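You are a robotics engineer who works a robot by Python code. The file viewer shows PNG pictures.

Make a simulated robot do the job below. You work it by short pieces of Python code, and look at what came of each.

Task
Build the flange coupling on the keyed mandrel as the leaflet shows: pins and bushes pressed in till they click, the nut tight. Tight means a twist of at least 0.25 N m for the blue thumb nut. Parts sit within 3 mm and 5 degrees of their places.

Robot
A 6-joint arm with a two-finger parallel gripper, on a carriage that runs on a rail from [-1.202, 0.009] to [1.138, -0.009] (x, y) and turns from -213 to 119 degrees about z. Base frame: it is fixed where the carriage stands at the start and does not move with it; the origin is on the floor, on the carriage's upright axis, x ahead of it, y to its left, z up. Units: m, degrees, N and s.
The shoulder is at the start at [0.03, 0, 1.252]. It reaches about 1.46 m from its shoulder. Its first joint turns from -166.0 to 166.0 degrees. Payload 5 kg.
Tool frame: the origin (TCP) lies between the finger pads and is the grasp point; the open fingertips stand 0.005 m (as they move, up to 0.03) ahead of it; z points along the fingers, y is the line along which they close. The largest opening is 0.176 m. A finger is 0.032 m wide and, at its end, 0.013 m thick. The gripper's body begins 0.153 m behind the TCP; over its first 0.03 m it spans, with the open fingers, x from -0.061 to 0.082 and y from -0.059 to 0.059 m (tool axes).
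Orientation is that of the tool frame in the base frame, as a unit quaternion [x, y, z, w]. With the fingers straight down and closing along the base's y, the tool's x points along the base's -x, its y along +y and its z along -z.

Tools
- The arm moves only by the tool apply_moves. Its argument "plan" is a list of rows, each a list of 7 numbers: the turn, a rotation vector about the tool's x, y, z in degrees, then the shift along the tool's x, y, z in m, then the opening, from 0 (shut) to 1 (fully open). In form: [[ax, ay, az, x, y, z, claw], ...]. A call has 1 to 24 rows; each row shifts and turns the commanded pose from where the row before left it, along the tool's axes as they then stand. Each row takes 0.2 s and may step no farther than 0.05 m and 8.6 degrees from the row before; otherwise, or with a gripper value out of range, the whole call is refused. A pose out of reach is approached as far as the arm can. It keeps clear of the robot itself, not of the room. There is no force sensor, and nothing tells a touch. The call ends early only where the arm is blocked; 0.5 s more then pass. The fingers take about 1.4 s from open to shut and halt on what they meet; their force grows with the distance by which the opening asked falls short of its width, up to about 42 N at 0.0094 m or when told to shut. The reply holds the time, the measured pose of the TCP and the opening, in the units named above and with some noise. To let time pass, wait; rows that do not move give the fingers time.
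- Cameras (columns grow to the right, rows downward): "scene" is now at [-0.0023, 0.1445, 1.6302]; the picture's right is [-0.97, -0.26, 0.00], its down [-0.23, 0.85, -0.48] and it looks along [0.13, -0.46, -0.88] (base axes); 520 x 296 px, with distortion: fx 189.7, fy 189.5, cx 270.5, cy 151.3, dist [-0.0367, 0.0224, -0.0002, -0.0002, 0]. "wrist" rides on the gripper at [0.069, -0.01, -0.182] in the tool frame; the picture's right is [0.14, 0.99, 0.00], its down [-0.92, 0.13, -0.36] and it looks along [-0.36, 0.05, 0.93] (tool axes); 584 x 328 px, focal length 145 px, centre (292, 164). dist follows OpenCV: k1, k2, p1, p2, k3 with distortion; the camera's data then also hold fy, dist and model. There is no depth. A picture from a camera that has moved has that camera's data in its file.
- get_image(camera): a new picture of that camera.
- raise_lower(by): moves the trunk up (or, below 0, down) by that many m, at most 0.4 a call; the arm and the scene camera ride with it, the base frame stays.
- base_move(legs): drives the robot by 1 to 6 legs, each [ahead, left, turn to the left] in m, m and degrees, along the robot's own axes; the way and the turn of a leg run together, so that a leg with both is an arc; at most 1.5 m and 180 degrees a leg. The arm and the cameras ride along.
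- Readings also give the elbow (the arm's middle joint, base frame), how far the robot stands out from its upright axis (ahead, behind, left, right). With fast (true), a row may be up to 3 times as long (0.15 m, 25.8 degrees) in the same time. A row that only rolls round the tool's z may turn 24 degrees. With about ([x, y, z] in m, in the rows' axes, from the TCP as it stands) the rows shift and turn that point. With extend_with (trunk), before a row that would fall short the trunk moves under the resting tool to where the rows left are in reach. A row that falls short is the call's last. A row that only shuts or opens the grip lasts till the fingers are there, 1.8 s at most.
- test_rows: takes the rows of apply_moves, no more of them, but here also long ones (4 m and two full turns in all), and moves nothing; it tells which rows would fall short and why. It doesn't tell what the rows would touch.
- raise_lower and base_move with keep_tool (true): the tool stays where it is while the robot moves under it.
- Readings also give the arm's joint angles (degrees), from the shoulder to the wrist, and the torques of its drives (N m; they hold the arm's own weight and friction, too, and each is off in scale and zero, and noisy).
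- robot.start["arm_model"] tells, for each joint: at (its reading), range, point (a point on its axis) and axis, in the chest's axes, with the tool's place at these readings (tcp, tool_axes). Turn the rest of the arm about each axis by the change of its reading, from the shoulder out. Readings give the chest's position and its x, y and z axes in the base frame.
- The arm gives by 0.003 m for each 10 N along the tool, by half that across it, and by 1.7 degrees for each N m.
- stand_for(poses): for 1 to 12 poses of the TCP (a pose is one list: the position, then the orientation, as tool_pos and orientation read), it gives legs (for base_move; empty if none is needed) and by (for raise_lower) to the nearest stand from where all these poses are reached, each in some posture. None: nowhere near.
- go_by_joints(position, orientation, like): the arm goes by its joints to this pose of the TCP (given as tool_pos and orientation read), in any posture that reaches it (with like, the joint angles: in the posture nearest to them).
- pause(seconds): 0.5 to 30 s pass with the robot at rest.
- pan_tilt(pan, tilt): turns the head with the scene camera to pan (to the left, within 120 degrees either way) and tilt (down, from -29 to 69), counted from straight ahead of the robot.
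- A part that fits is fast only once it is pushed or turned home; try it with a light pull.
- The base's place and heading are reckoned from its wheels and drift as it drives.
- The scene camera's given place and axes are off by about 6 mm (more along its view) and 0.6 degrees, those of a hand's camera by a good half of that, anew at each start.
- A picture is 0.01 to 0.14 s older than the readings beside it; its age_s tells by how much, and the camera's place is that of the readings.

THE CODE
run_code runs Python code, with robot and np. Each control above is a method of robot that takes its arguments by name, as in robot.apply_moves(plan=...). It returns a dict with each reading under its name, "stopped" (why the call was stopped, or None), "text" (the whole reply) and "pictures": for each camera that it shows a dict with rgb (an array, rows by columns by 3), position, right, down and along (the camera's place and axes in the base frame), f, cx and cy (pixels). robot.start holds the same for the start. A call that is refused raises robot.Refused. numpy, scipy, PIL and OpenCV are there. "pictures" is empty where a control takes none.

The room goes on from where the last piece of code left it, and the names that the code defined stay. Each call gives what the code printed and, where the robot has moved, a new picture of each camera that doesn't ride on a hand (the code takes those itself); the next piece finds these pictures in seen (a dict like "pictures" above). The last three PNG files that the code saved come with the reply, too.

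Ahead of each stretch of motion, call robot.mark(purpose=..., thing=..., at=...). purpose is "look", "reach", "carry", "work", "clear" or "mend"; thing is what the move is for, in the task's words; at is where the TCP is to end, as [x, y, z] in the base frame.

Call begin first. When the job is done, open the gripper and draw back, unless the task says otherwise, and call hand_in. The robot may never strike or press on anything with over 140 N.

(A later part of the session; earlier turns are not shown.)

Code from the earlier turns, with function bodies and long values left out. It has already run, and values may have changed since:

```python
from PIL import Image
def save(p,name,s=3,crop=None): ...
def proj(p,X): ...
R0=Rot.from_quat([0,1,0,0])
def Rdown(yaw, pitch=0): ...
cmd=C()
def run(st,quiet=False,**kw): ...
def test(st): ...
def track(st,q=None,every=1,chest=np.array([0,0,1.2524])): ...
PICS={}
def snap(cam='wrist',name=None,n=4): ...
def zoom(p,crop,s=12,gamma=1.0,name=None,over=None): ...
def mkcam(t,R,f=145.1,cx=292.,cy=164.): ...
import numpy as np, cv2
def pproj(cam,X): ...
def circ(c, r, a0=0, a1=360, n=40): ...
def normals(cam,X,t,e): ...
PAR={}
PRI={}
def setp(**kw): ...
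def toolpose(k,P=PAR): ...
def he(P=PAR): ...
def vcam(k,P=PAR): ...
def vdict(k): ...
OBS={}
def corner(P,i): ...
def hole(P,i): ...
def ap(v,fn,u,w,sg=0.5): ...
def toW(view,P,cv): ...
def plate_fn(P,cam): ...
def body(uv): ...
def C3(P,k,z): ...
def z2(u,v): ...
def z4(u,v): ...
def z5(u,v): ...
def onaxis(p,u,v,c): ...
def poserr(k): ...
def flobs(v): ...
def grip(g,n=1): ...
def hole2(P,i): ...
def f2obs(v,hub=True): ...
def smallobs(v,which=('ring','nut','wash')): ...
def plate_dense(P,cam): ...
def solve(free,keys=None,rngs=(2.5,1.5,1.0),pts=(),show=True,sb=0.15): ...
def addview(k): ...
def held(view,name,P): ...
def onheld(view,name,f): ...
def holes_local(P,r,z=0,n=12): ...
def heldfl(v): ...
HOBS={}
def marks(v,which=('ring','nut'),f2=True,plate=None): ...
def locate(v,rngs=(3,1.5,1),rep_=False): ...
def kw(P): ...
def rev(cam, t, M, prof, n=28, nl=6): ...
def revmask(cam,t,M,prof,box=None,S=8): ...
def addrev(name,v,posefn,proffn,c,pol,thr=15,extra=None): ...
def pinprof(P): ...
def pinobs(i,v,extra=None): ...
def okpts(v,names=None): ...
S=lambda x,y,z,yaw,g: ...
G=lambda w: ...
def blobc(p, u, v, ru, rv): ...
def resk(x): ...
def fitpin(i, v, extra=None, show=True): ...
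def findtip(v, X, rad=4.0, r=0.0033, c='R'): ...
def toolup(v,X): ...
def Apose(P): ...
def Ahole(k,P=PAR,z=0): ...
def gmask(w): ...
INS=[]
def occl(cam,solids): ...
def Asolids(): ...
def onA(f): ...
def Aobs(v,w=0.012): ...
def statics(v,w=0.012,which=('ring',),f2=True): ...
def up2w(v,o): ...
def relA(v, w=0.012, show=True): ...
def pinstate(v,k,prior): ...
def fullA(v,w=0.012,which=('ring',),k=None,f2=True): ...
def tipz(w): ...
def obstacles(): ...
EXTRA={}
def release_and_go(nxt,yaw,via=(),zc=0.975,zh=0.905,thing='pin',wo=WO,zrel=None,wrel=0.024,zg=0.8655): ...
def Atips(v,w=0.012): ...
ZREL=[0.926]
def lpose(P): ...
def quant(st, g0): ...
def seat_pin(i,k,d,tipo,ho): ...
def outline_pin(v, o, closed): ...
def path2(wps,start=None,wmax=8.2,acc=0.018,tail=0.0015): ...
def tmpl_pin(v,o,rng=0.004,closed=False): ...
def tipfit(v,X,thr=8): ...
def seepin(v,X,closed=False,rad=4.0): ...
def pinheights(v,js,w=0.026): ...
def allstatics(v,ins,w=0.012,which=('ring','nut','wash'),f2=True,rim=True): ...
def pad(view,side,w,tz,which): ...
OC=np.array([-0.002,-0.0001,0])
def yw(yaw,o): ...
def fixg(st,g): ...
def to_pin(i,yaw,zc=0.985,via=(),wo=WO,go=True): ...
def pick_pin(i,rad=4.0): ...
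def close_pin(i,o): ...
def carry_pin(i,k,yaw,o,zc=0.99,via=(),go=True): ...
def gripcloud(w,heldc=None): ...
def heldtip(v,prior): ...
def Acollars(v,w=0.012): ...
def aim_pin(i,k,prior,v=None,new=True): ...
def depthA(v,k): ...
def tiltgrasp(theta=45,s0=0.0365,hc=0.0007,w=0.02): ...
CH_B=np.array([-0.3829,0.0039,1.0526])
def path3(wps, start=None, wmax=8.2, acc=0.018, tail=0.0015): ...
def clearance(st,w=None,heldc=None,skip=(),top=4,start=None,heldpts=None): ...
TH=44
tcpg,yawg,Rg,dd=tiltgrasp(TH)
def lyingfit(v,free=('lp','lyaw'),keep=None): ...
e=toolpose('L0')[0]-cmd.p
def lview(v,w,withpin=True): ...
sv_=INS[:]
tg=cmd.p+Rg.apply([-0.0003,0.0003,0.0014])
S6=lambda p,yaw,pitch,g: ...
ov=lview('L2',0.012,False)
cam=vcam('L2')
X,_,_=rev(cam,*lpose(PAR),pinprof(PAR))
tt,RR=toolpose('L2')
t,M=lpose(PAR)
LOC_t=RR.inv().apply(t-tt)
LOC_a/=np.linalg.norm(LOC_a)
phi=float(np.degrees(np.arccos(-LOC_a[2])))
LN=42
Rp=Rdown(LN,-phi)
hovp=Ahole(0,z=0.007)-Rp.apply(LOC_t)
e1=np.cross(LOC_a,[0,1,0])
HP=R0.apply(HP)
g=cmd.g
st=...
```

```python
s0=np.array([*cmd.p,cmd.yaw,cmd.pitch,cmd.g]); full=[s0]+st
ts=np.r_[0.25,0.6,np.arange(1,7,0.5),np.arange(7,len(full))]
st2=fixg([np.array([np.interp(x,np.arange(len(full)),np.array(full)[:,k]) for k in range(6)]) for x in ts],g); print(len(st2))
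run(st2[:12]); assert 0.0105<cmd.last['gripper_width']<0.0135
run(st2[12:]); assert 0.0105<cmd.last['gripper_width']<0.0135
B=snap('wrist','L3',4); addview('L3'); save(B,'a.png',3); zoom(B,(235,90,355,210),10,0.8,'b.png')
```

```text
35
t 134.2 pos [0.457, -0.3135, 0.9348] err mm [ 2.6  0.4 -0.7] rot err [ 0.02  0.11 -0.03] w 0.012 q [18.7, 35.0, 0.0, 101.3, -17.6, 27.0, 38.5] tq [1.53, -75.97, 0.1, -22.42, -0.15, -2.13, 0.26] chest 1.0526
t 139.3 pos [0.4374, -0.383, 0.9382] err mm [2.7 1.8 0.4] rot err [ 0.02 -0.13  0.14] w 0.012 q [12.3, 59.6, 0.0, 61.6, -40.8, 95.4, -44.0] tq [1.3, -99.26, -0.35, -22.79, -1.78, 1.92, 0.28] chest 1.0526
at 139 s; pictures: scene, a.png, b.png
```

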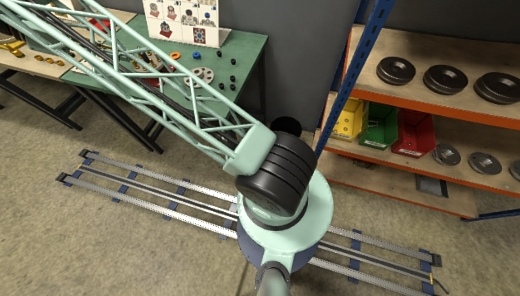

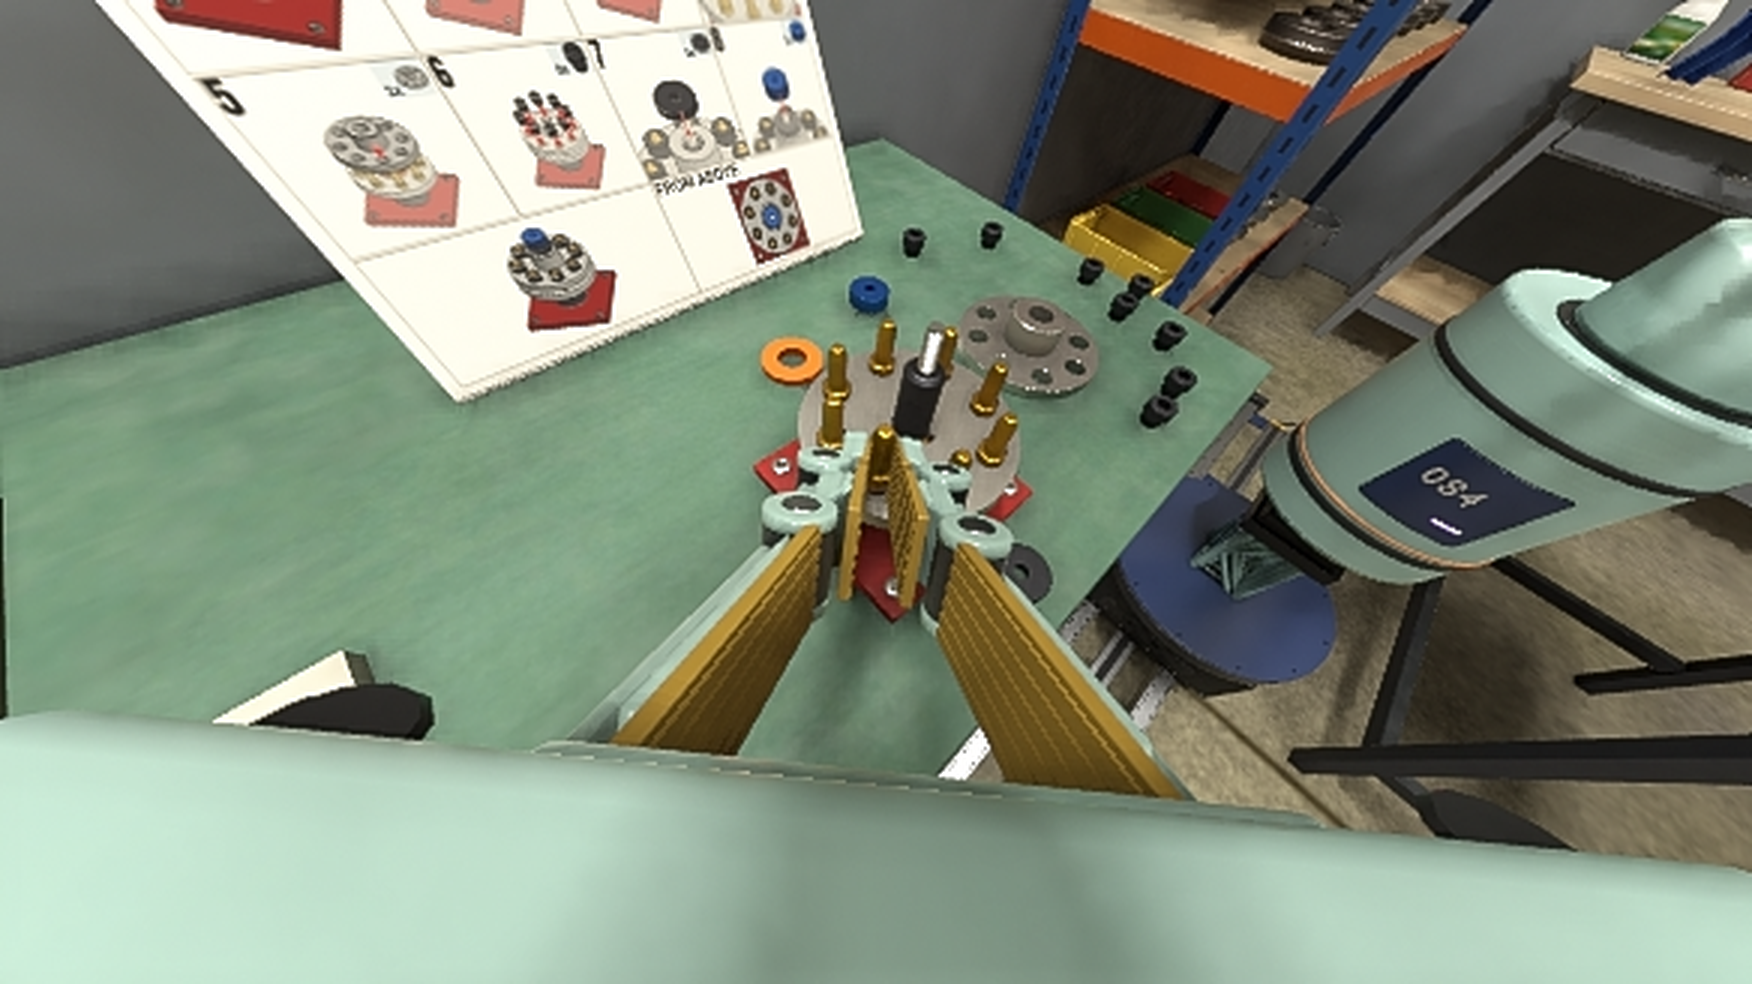

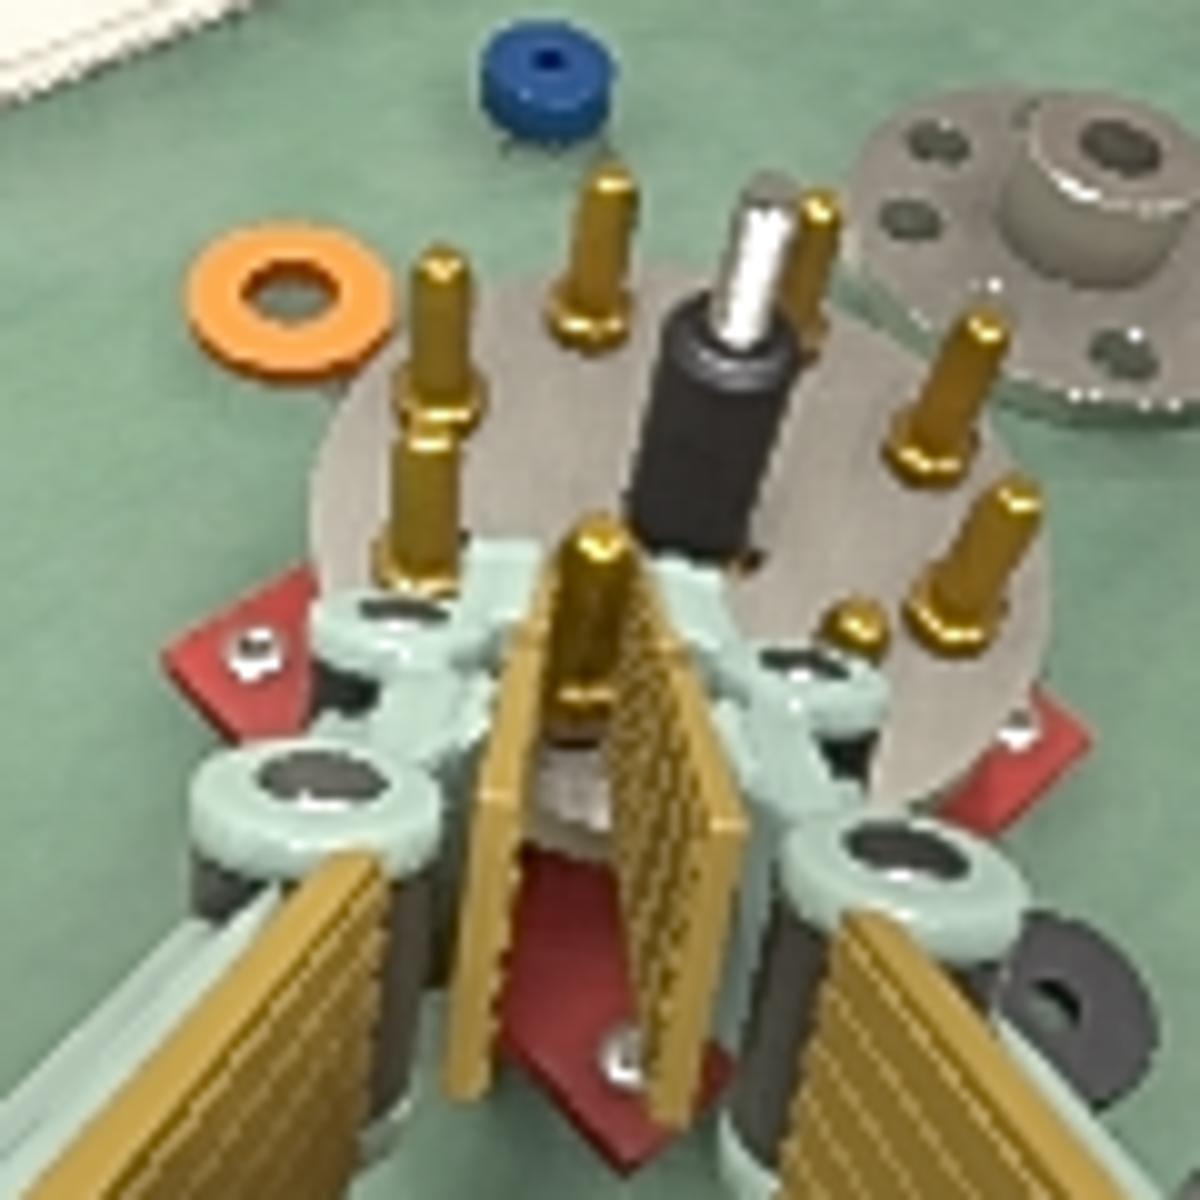

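```python
def Apins(v,w=0.012):
    gm=gmask(w); ks=[]
    for j in INS:
        cam=vcam(v); dj=np.linalg.norm(Ahole(j)-cam[0]); oth=[s for q,s in zip([None]+INS,Asolids()) if q!=j]
        addrev(f'Ap{j}',v,lambda P,j=j:(Ahole(j,P)-[0,0,0.011],np.eye(3)),lambda P:pinprof(P)[3:],'B',1,20,lambda uv,X,cam,oth=oth:gm(uv)&~occl(cam,oth)(uv)); OBS[(f'Ap{j}',v)]['sb']=0.3; OBS[(f'Ap{j}',v)]['sig']=0.4; ks.append((f'Ap{j}',v))
    return ks
def sideview(v,w=0.012):
    global sv_
    sv_=INS[:]; allstatics(v,INS[:],w=w,which=('ring',)); OBS[('Arim',v)]['c']='RG'; OBS[('Arim',v)]['thr']=10; Apins(v,w); PRI[v+'t']=(np.zeros(3),0.0015)
    for q in ('f2rim','f2holes','f2bore'): OBS[(q,v)]['thr']=15
    ks=[k for k in OBS if k[1]==v]; solve([v+'t',v+'r','Ayaw'],ks,(3,1.5,1)); poserr(v); ov=okpts(v)
    for k in ks: HOBS[k]=OBS.pop(k)
    tt,RR=toolpose(v); foot=tt+RR.apply(LOC_t); ax=RR.apply(LOC_a); print('foot-hole mm',(foot-Ahole(0))*1000,'axis',ax)
    cam=vcam(v); e1=np.cross(ax,[0,1,0]); e1/=np.linalg.norm(e1); M=np.array([e1,np.cross(ax,e1),ax]).T
    X,_,_=rev(cam,foot,M,pinprof(PAR)); ins=revmask(cam,foot,M,pinprof(PAR)); X,t_,e_=rev(cam,foot,M,pinprof(PAR)); uv,nr=normals(cam,X,t_,e_)
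    zoom(PICS[v],(245,100,345,190),14,0.8,'a.png',ov+[uv[~ins(uv+0.25*nr)],pproj(cam,circ(Ahole(0),0.006)[0])])
    return foot-Ahole(0)
err=sideview('L3')
Image.fromarray(np.hstack([zoom(PICS[v],(280,133,310,172),20,0.7) for v in ('L2','L3')])).save('b.png')
```

```text
L3t [0.00196, 0.00085, -0.00177] +- [0.00017, 0.00015, 0.00025]
L3r [-0.11333, 0.15249, -0.02428] +- [0.04734, 0.03728, 0.03466]
Ayaw [22.67444] +- [0.12992]
L3 tool [ 0.4381 -0.3824  0.9365] -cmd mm [ 3.48  2.34 -1.36] rot [-0.1   0.02  0.11]
foot-hole mm [3.9104 1.2443 5.6818] axis [0.0003 0.0017 1.    ]
at 139 s; pictures: a.png, b.png
```

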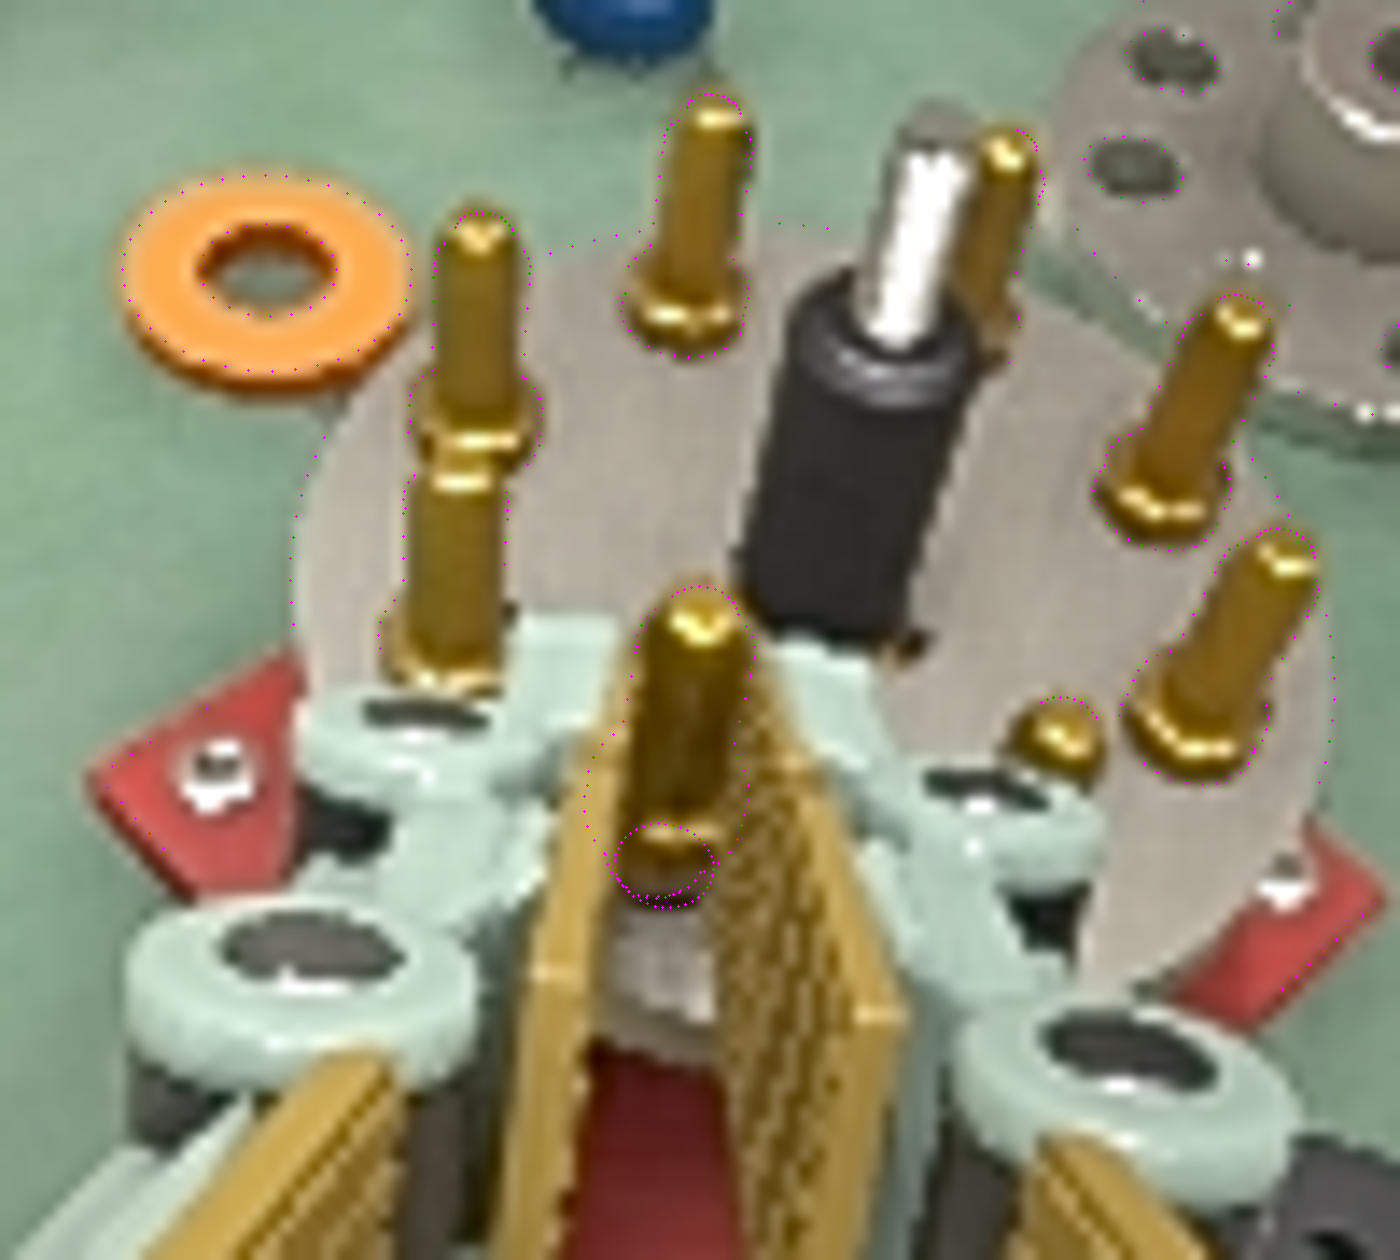

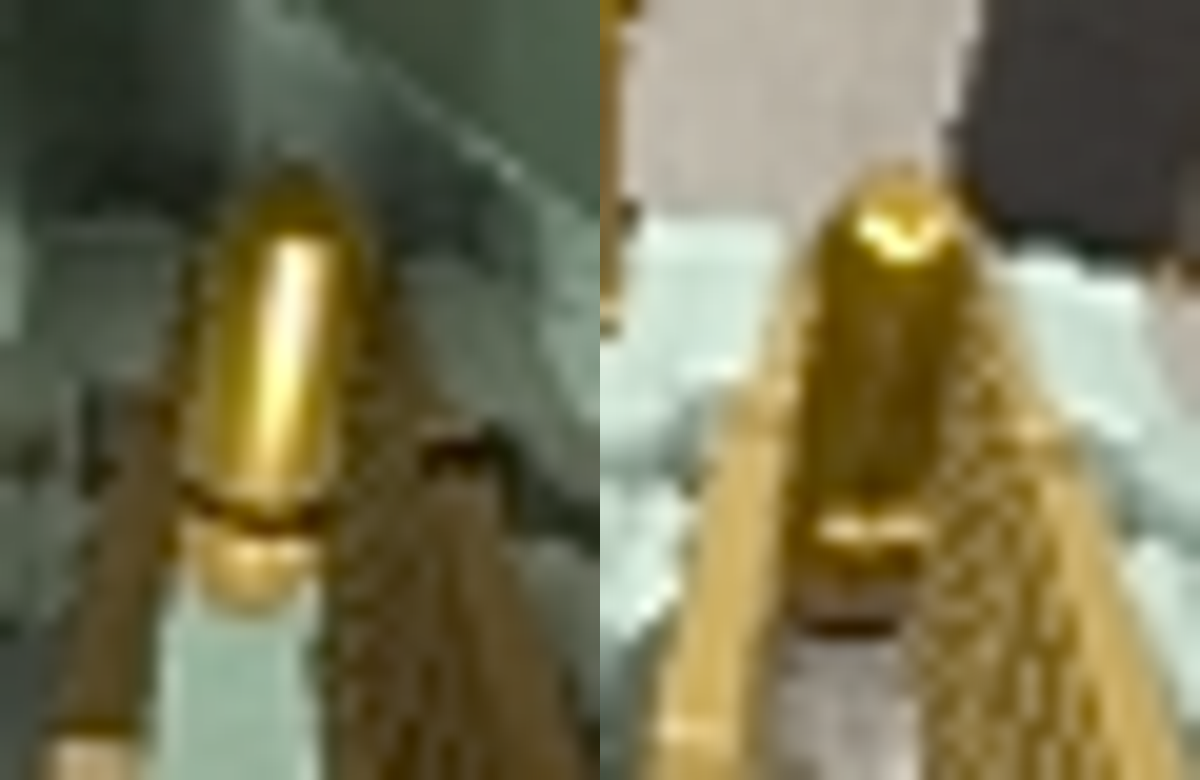

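```python
tg=cmd.p-err*[1,1,0]-[0,0,err[2]-0.0028]; g=cmd.g; p0_=cmd.p.copy()
run([S6(p0_+(tg-p0_)*f,LN,-phi,g) for f in (0.5,0.9,1.0)])
snap('wrist','L4',4); addview('L4'); err=sideview('L4')
```

```text
t 140.2 pos [0.431, -0.3859, 0.9348] err mm [ 0.2  0.1 -0.1] rot err [ 0.03 -0.01 -0.02] w 0.012 q [12.4, 59.4, 0.0, 62.6, -40.8, 94.8, -43.5] tq [1.12, -98.79, 0.11, -22.82, -1.62, 1.77, 0.16] chest 1.0526
L4t [0.00203, 0.0017, -0.00173] +- [0.00017, 0.00015, 0.00024]
L4r [-0.1194, 0.0975, -0.01521] +- [0.04664, 0.03696, 0.03529]
Ayaw [22.69103] +- [0.13364]
L4 tool [ 0.4337 -0.3844  0.933 ] -cmd mm [ 2.91  1.58 -1.98] rot [-0.13  0.1   0.01]
foot-hole mm [-0.6647 -0.7695  2.2197] axis [0.0017 0.0023 1.    ]
at 140 s; pictures: scene, a.png
```

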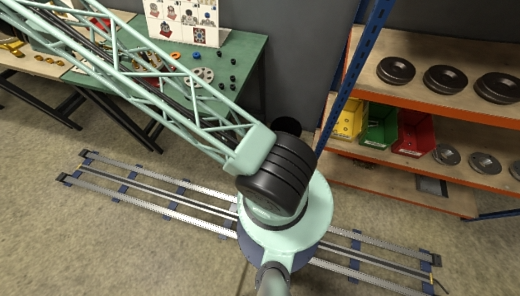

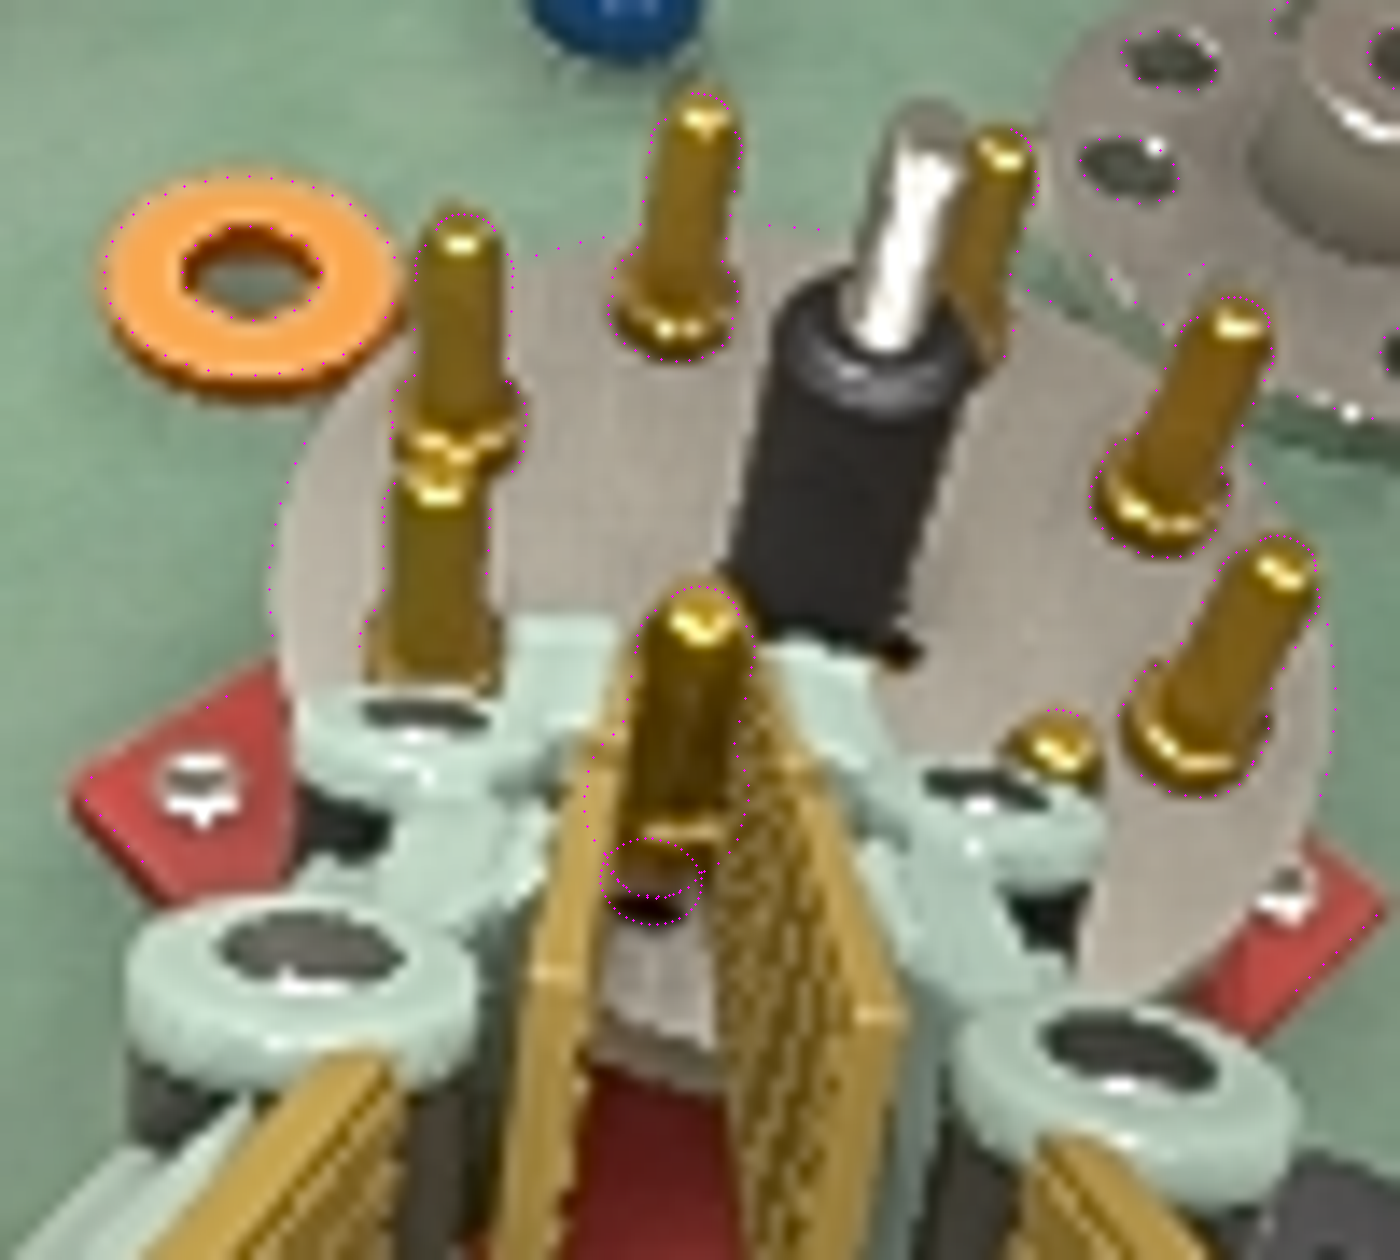

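```python
tg=cmd.p-0.75*err*[1,1,0]
run([S6(tg-[0,0,z],LN,-phi,g) for z in (0.001,0.0025,0.0045,0.0062)])
snap('wrist','L5',3); addview('L5'); err=sideview('L5')
if err[2]<-0.0025:
    run([S6(tg-[0,0,z],LN,-phi,g) for z in (0.0085,0.0108)])
    snap('wrist','L6',3); addview('L6'); err=sideview('L6')
```

```text
t 141.5 pos [0.4336, -0.3846, 0.9297] err mm [2.3 0.8 1. ] rot err [-0.12  0.09  0.04] w 0.012 q [12.3, 60.0, 0.0, 62.2, -40.9, 94.9, -43.4] tq [-0.18, -97.34, 0.61, -22.52, -1.32, 0.39, 0.31] chest 1.0526
L5t [0.00169, 0.00082, -0.00233] +- [0.00016, 0.00014, 0.00023]
L5r [-0.10528, 0.19152, 0.00772] +- [0.04478, 0.03651, 0.0341]
Ayaw [22.81404] +- [0.11671]
L5 tool [ 0.4347 -0.384   0.9273] -cmd mm [ 3.42  1.43 -1.44] rot [-0.2   0.34 -0.01]
foot-hole mm [ 0.2178 -0.4858 -3.324 ] axis [0.006  0.0034 1.    ]
t 142.2 pos [0.4328, -0.3853, 0.9259] err mm [1.5 0.1 1.8] rot err [-0.41  0.15  0.06] w 0.012 q [12.3, 60.2, 0.0, 62.3, -41.0, 94.8, -43.1] tq [-1.7, -93.66, 0.3, -21.05, -0.27, -0.64, 0.26] chest 1.0527
L6t [0.00226, 0.00151, -0.00145] +- [0.00017, 0.00013, 0.00023]
L6r [-0.08029, 0.17657, 0.03788] +- [0.04464, 0.0354, 0.03457]
Ayaw [22.78529] +- [0.1143]
L6 tool [ 0.4351 -0.3833  0.924 ] -cmd mm [ 3.85  2.11 -0.17] rot [-0.48  0.36  0.06]
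foot-hole mm [ 0.6426 -0.0012 -6.555 ] axis [0.0062 0.0084 0.9999]
at 142 s; pictures: scene, a.png
```

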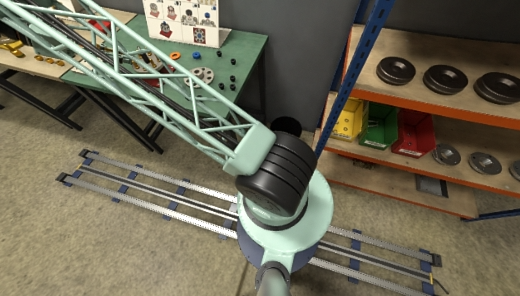

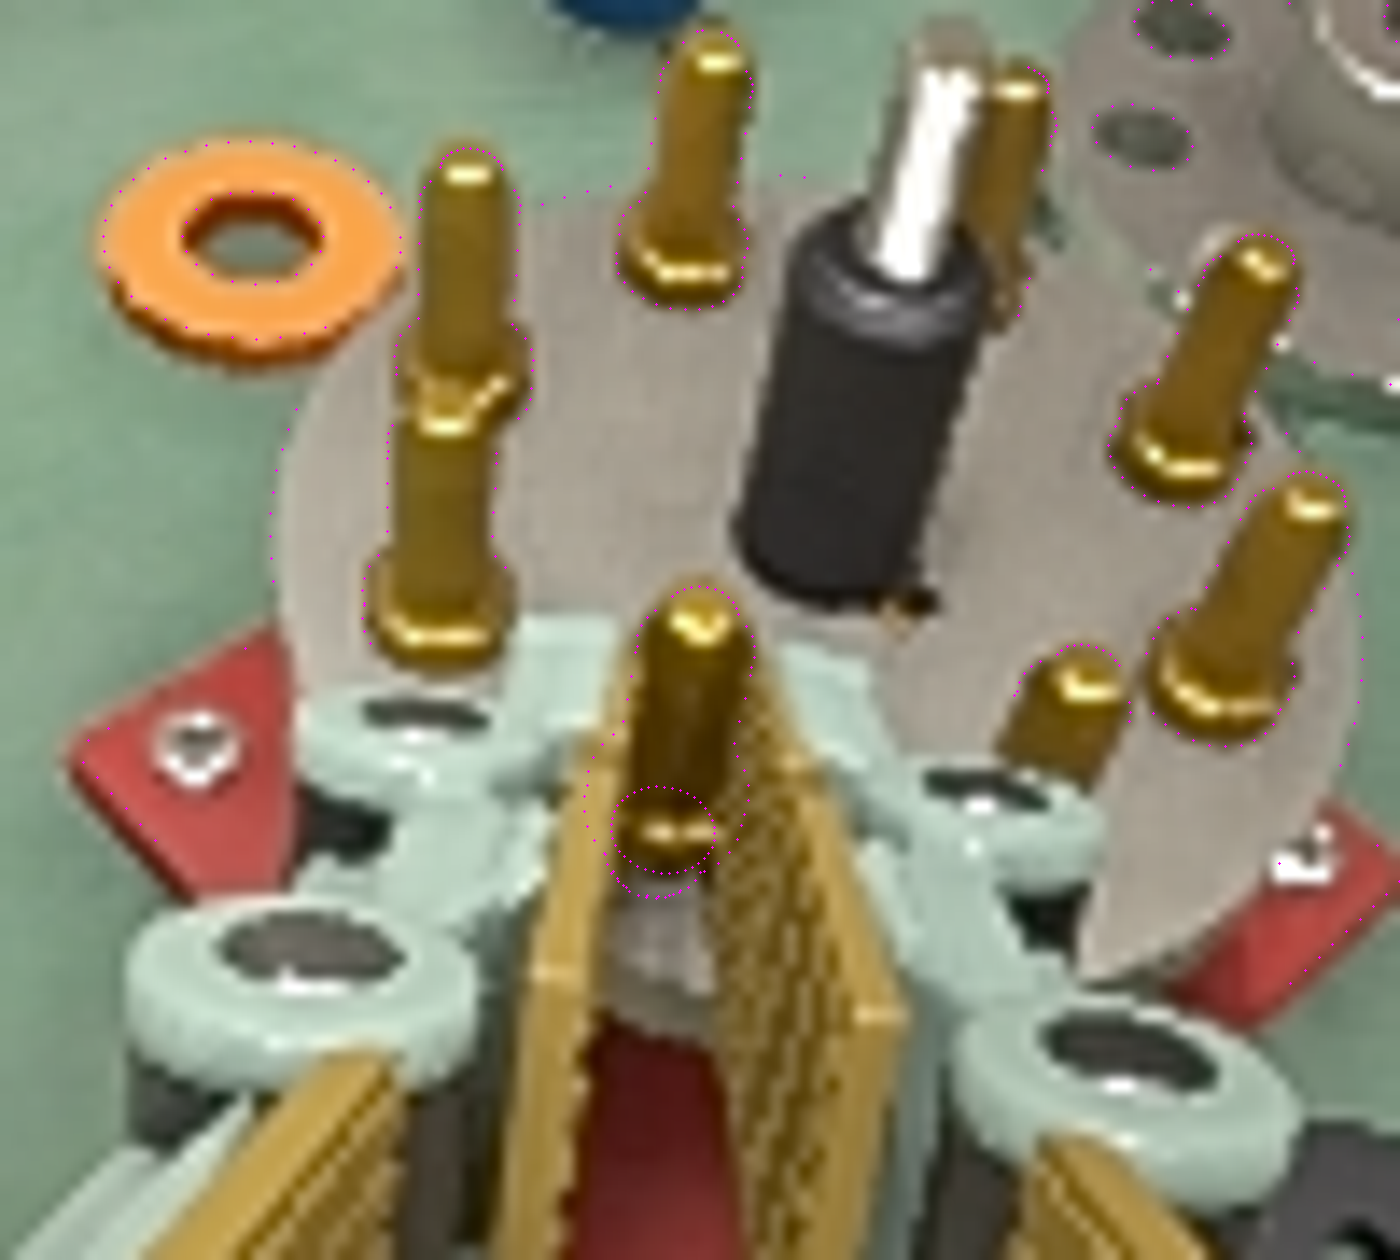

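```python
g=G(0.020); p0_=cmd.p.copy(); zt=Rp.apply([0,0,1])
st0=[S6(p0_+[0,0,0.001],LN,-phi,cmd.g),S6(p0_+[0,0,0.001],LN,-phi,g)]
YP=47; h=Ahole(0)-yw(YP,OC)-[0.0015,0.0007,0]
st=fixg(path3([(*(p0_-0.03*zt+[0,0,0.012]),LN,-phi,g,0.015,0.012),(h[0]+0.03,h[1]+0.02,0.992,YP-1,-22,g,0.04,0.02),(h[0],h[1],0.985,YP,0,g,0.04,0.006),(h[0],h[1],0.97,YP,0,g,0.012,0)],start=st0[-1]),g)
EXTRA['p0']=(*Ahole(0)[:2],0.006,0.929)
c=clearance(st,start=st0[-1],top=6); assert c>0.002
robot.mark(purpose='mend',thing='fallen pin',at=[float(h[0]),float(h[1]),0.932]); run(st0+st); EXTRA.clear()
v='L7'; B=snap('wrist',v,4); addview(v); PRI[v+'t']=(np.zeros(3),0.001)
ks=Aobs(v,0.02)[:1]+Acollars(v,0.02); solve([v+'t',v+'r','Ayaw'],ks,(2.5,1.2,1)); poserr(v); ov=okpts(v)
for k in ks: OBS.pop(k)
o,q=seepin(v,Ahole(0,z=0.0385)); print(o*1000,q,toolup(v,Ahole(0))*1000); zoom(B,(225,55,385,190),8,0.8,'a.png',ov+B['okp'])
```

```text
13 rows; clearance mm [('p0', 3.2, 0), ('flange', 7.7, 0), ('in1', 10.0, 0), ('inc1', 12.1, 0), ('in7', 14.0, 0), ('shaft', 18.2, 12)]
t 145.8 pos [0.4132, -0.403, 0.9711] err mm [ 0.5 -0.8  1.1] rot err [-0.16 -0.2   0.03] w 0.0195 q [28.2, 39.6, 0.0, 83.8, -0.2, 56.4, -74.7] tq [0.53, -82.73, 0.4, -23.55, 0.44, -0.94, 0.19] chest 1.0526
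L7t [0.00112, -1e-05, 8e-05] +- [0.00015, 0.00016, 0.00048]
L7r [0.00743, 0.02603, 0.00089] +- [0.07783, 0.07793, 0.07967]
Ayaw [22.93044] +- [0.13104]
L7 tool [ 0.4143 -0.4021  0.971 ] -cmd mm [1.58 0.11 1.02] rot [-0.22 -0.12 -0.  ]
[ -0.8605   0.1903 -42.618 ] ('tip', 20, 0.15, array([ -1.9,   0.3, -42.6])) [ -1.4493   0.8148 -81.1167]
at 146 s; pictures: scene, a.png
```

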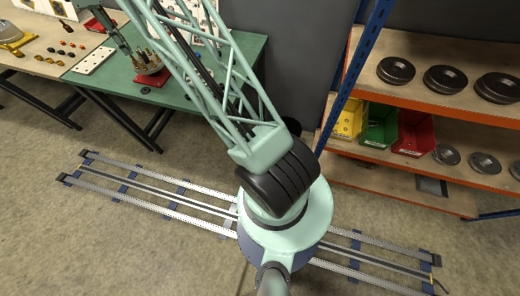

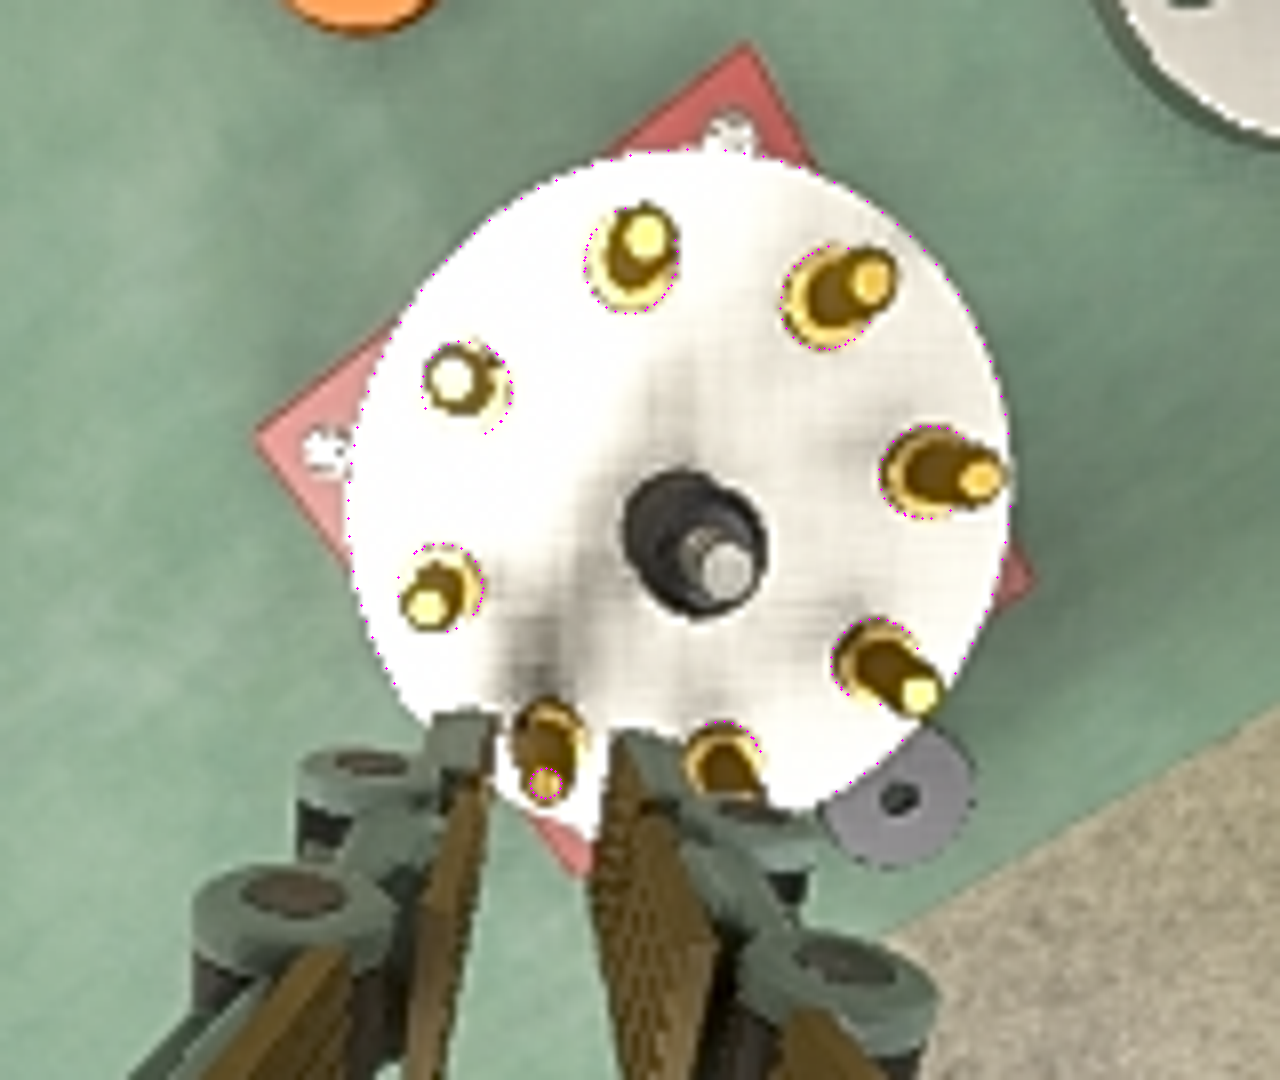

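```python
d=up2w('L7',[0.0005,0.0006,0])[:2]; tg=cmd.p[:2]+d; g=cmd.g
robot.mark(purpose='work',thing='pin',at=[float(tg[0]),float(tg[1]),0.9265])
run(fixg(path2([(*tg,0.962,cmd.yaw,g,0.012,0.003),(*tg,0.9312,cmd.yaw,g,0.014,0)]),g)+[S(*tg,0.9312,cmd.yaw,0)])
assert 0.0105<cmd.last['gripper_width']<0.0135 and abs(cmd.last['tool_pos'][2]-0.9312)<0.003
zs=0.926; run([S(*tg,z,cmd.yaw,0) for z in (0.927,zs-0.004,zs-0.008,zs-0.012)]); zp=cmd.last['tool_pos'][2]
v='L8'; snap('wrist',v,2); addview(v); h1,t1=depthA(v,0)
run([S(*tg,z,cmd.yaw,0) for z in (zs-0.004,zs+0.001,zp+0.0035)]); ZREL[0]=zp-0.001
v='L9'; B=snap('wrist',v,2); addview(v); h2,t2=depthA(v,0); print(h1*1000,t1,h2*1000,t2,heldtip(v,np.array([h2[0],0,-0.003]))); INS.append(0)
zoom(B,(225,55,385,190),8,0.8,'a.png')
```

```text
t 147.8 pos [0.4117, -0.4027, 0.9317] err mm [-0.9 -1.3  0.5] rot err [-0.27 -0.24  0.03] w 0.0116 q [28.2, 41.2, 0.0, 85.8, -0.3, 52.7, -74.6] tq [1.3, -80.82, 0.33, -21.22, 0.35, -0.46, 0.16] chest 1.0526
t 148.8 pos [0.413, -0.4023, 0.9262] err mm [ 0.4 -0.9 12.2] rot err [-0.47 -0.08 -0.12] w 0.0116 q [28.1, 41.7, 0.0, 85.7, -0.4, 52.5, -74.5] tq [0.4, -55.7, -0.13, -14.6, 0.69, -1.93, 0.23] chest 1.0523
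t 149.6 pos [0.4122, -0.4017, 0.9256] err mm [-0.4 -0.3 -4.1] rot err [-0.41  0.07  0.03] w 0.0116 q [28.0, 41.5, 0.0, 85.8, -0.6, 52.6, -74.3] tq [-2.71, -85.71, 0.99, -23.36, 1.34, -1.04, 0.28] chest 1.0521
[ -0.6958   0.0089 -35.5943] [-0.959   0.4374] [ -0.8317   0.1686 -35.5036] [-0.3468 -1.0783] (array([-0.0003, -0.0003, -0.003 ]), [20, 0.21, 0.0029])
at 150 s; pictures: scene, a.png
```

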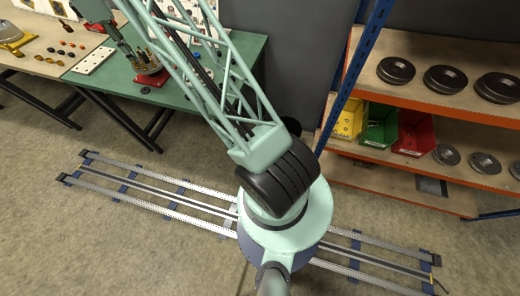

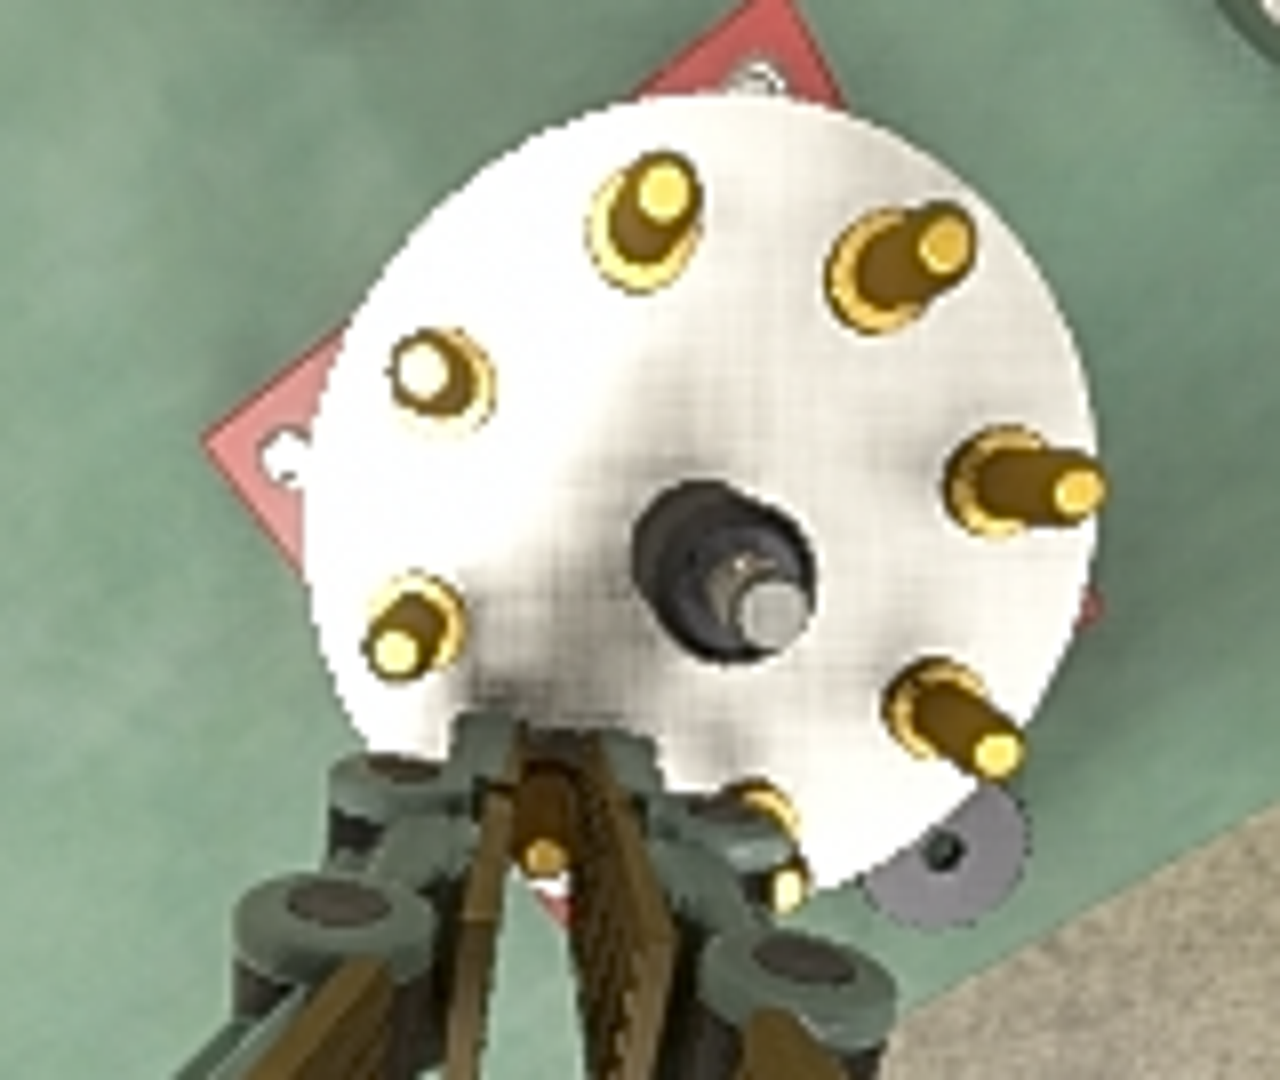

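```python
ht,hR=he(); TC=mkcam(ht,hR,PAR['f'][0])
def prof_pts(w,th):
    ex=[]
    for sd in (-1,1):
        for up_ in np.arange(0,0.0351,0.005): ex.append([0.018,sd*(w/2+th),tipz(w)-up_])
        ex.append([0.018,sd*(w/2),tipz(w)])
    return proj(TC,np.array(ex))
def mk(im,crop,s,uv,col):
    for u,v in uv: cv2.circle(im,(int((u-crop[0])*s),int((v-crop[1])*s)),3,col,-1)
    return im
ims=[]
for v,w,crop in [('L3',0.012,(268,136,328,166)),('P8b',0.0343,(262,134,322,164)),('P6a',0.0255,(265,134,325,164))]:
    im=zoom(PICS[v],crop,24,0.8); mk(im,crop,24,prof_pts(w,0.013),(255,0,255)); mk(im,crop,24,prof_pts(w,0.017),(255,0,0)); ims.append(im)
Image.fromarray(np.vstack(ims[:2])).save('a.png')
crop=(178,130,238,160); im=zoom(PICS['W3'],crop,24,0.8); mk(im,crop,24,prof_pts(.1758,0.013),(255,0,255)); mk(im,crop,24,prof_pts(.1758,0.017),(255,0,0))
Image.fromarray(np.vstack([ims[2],im])).save('b.png')
```

```text
at 150 s; pictures: a.png, b.png
```

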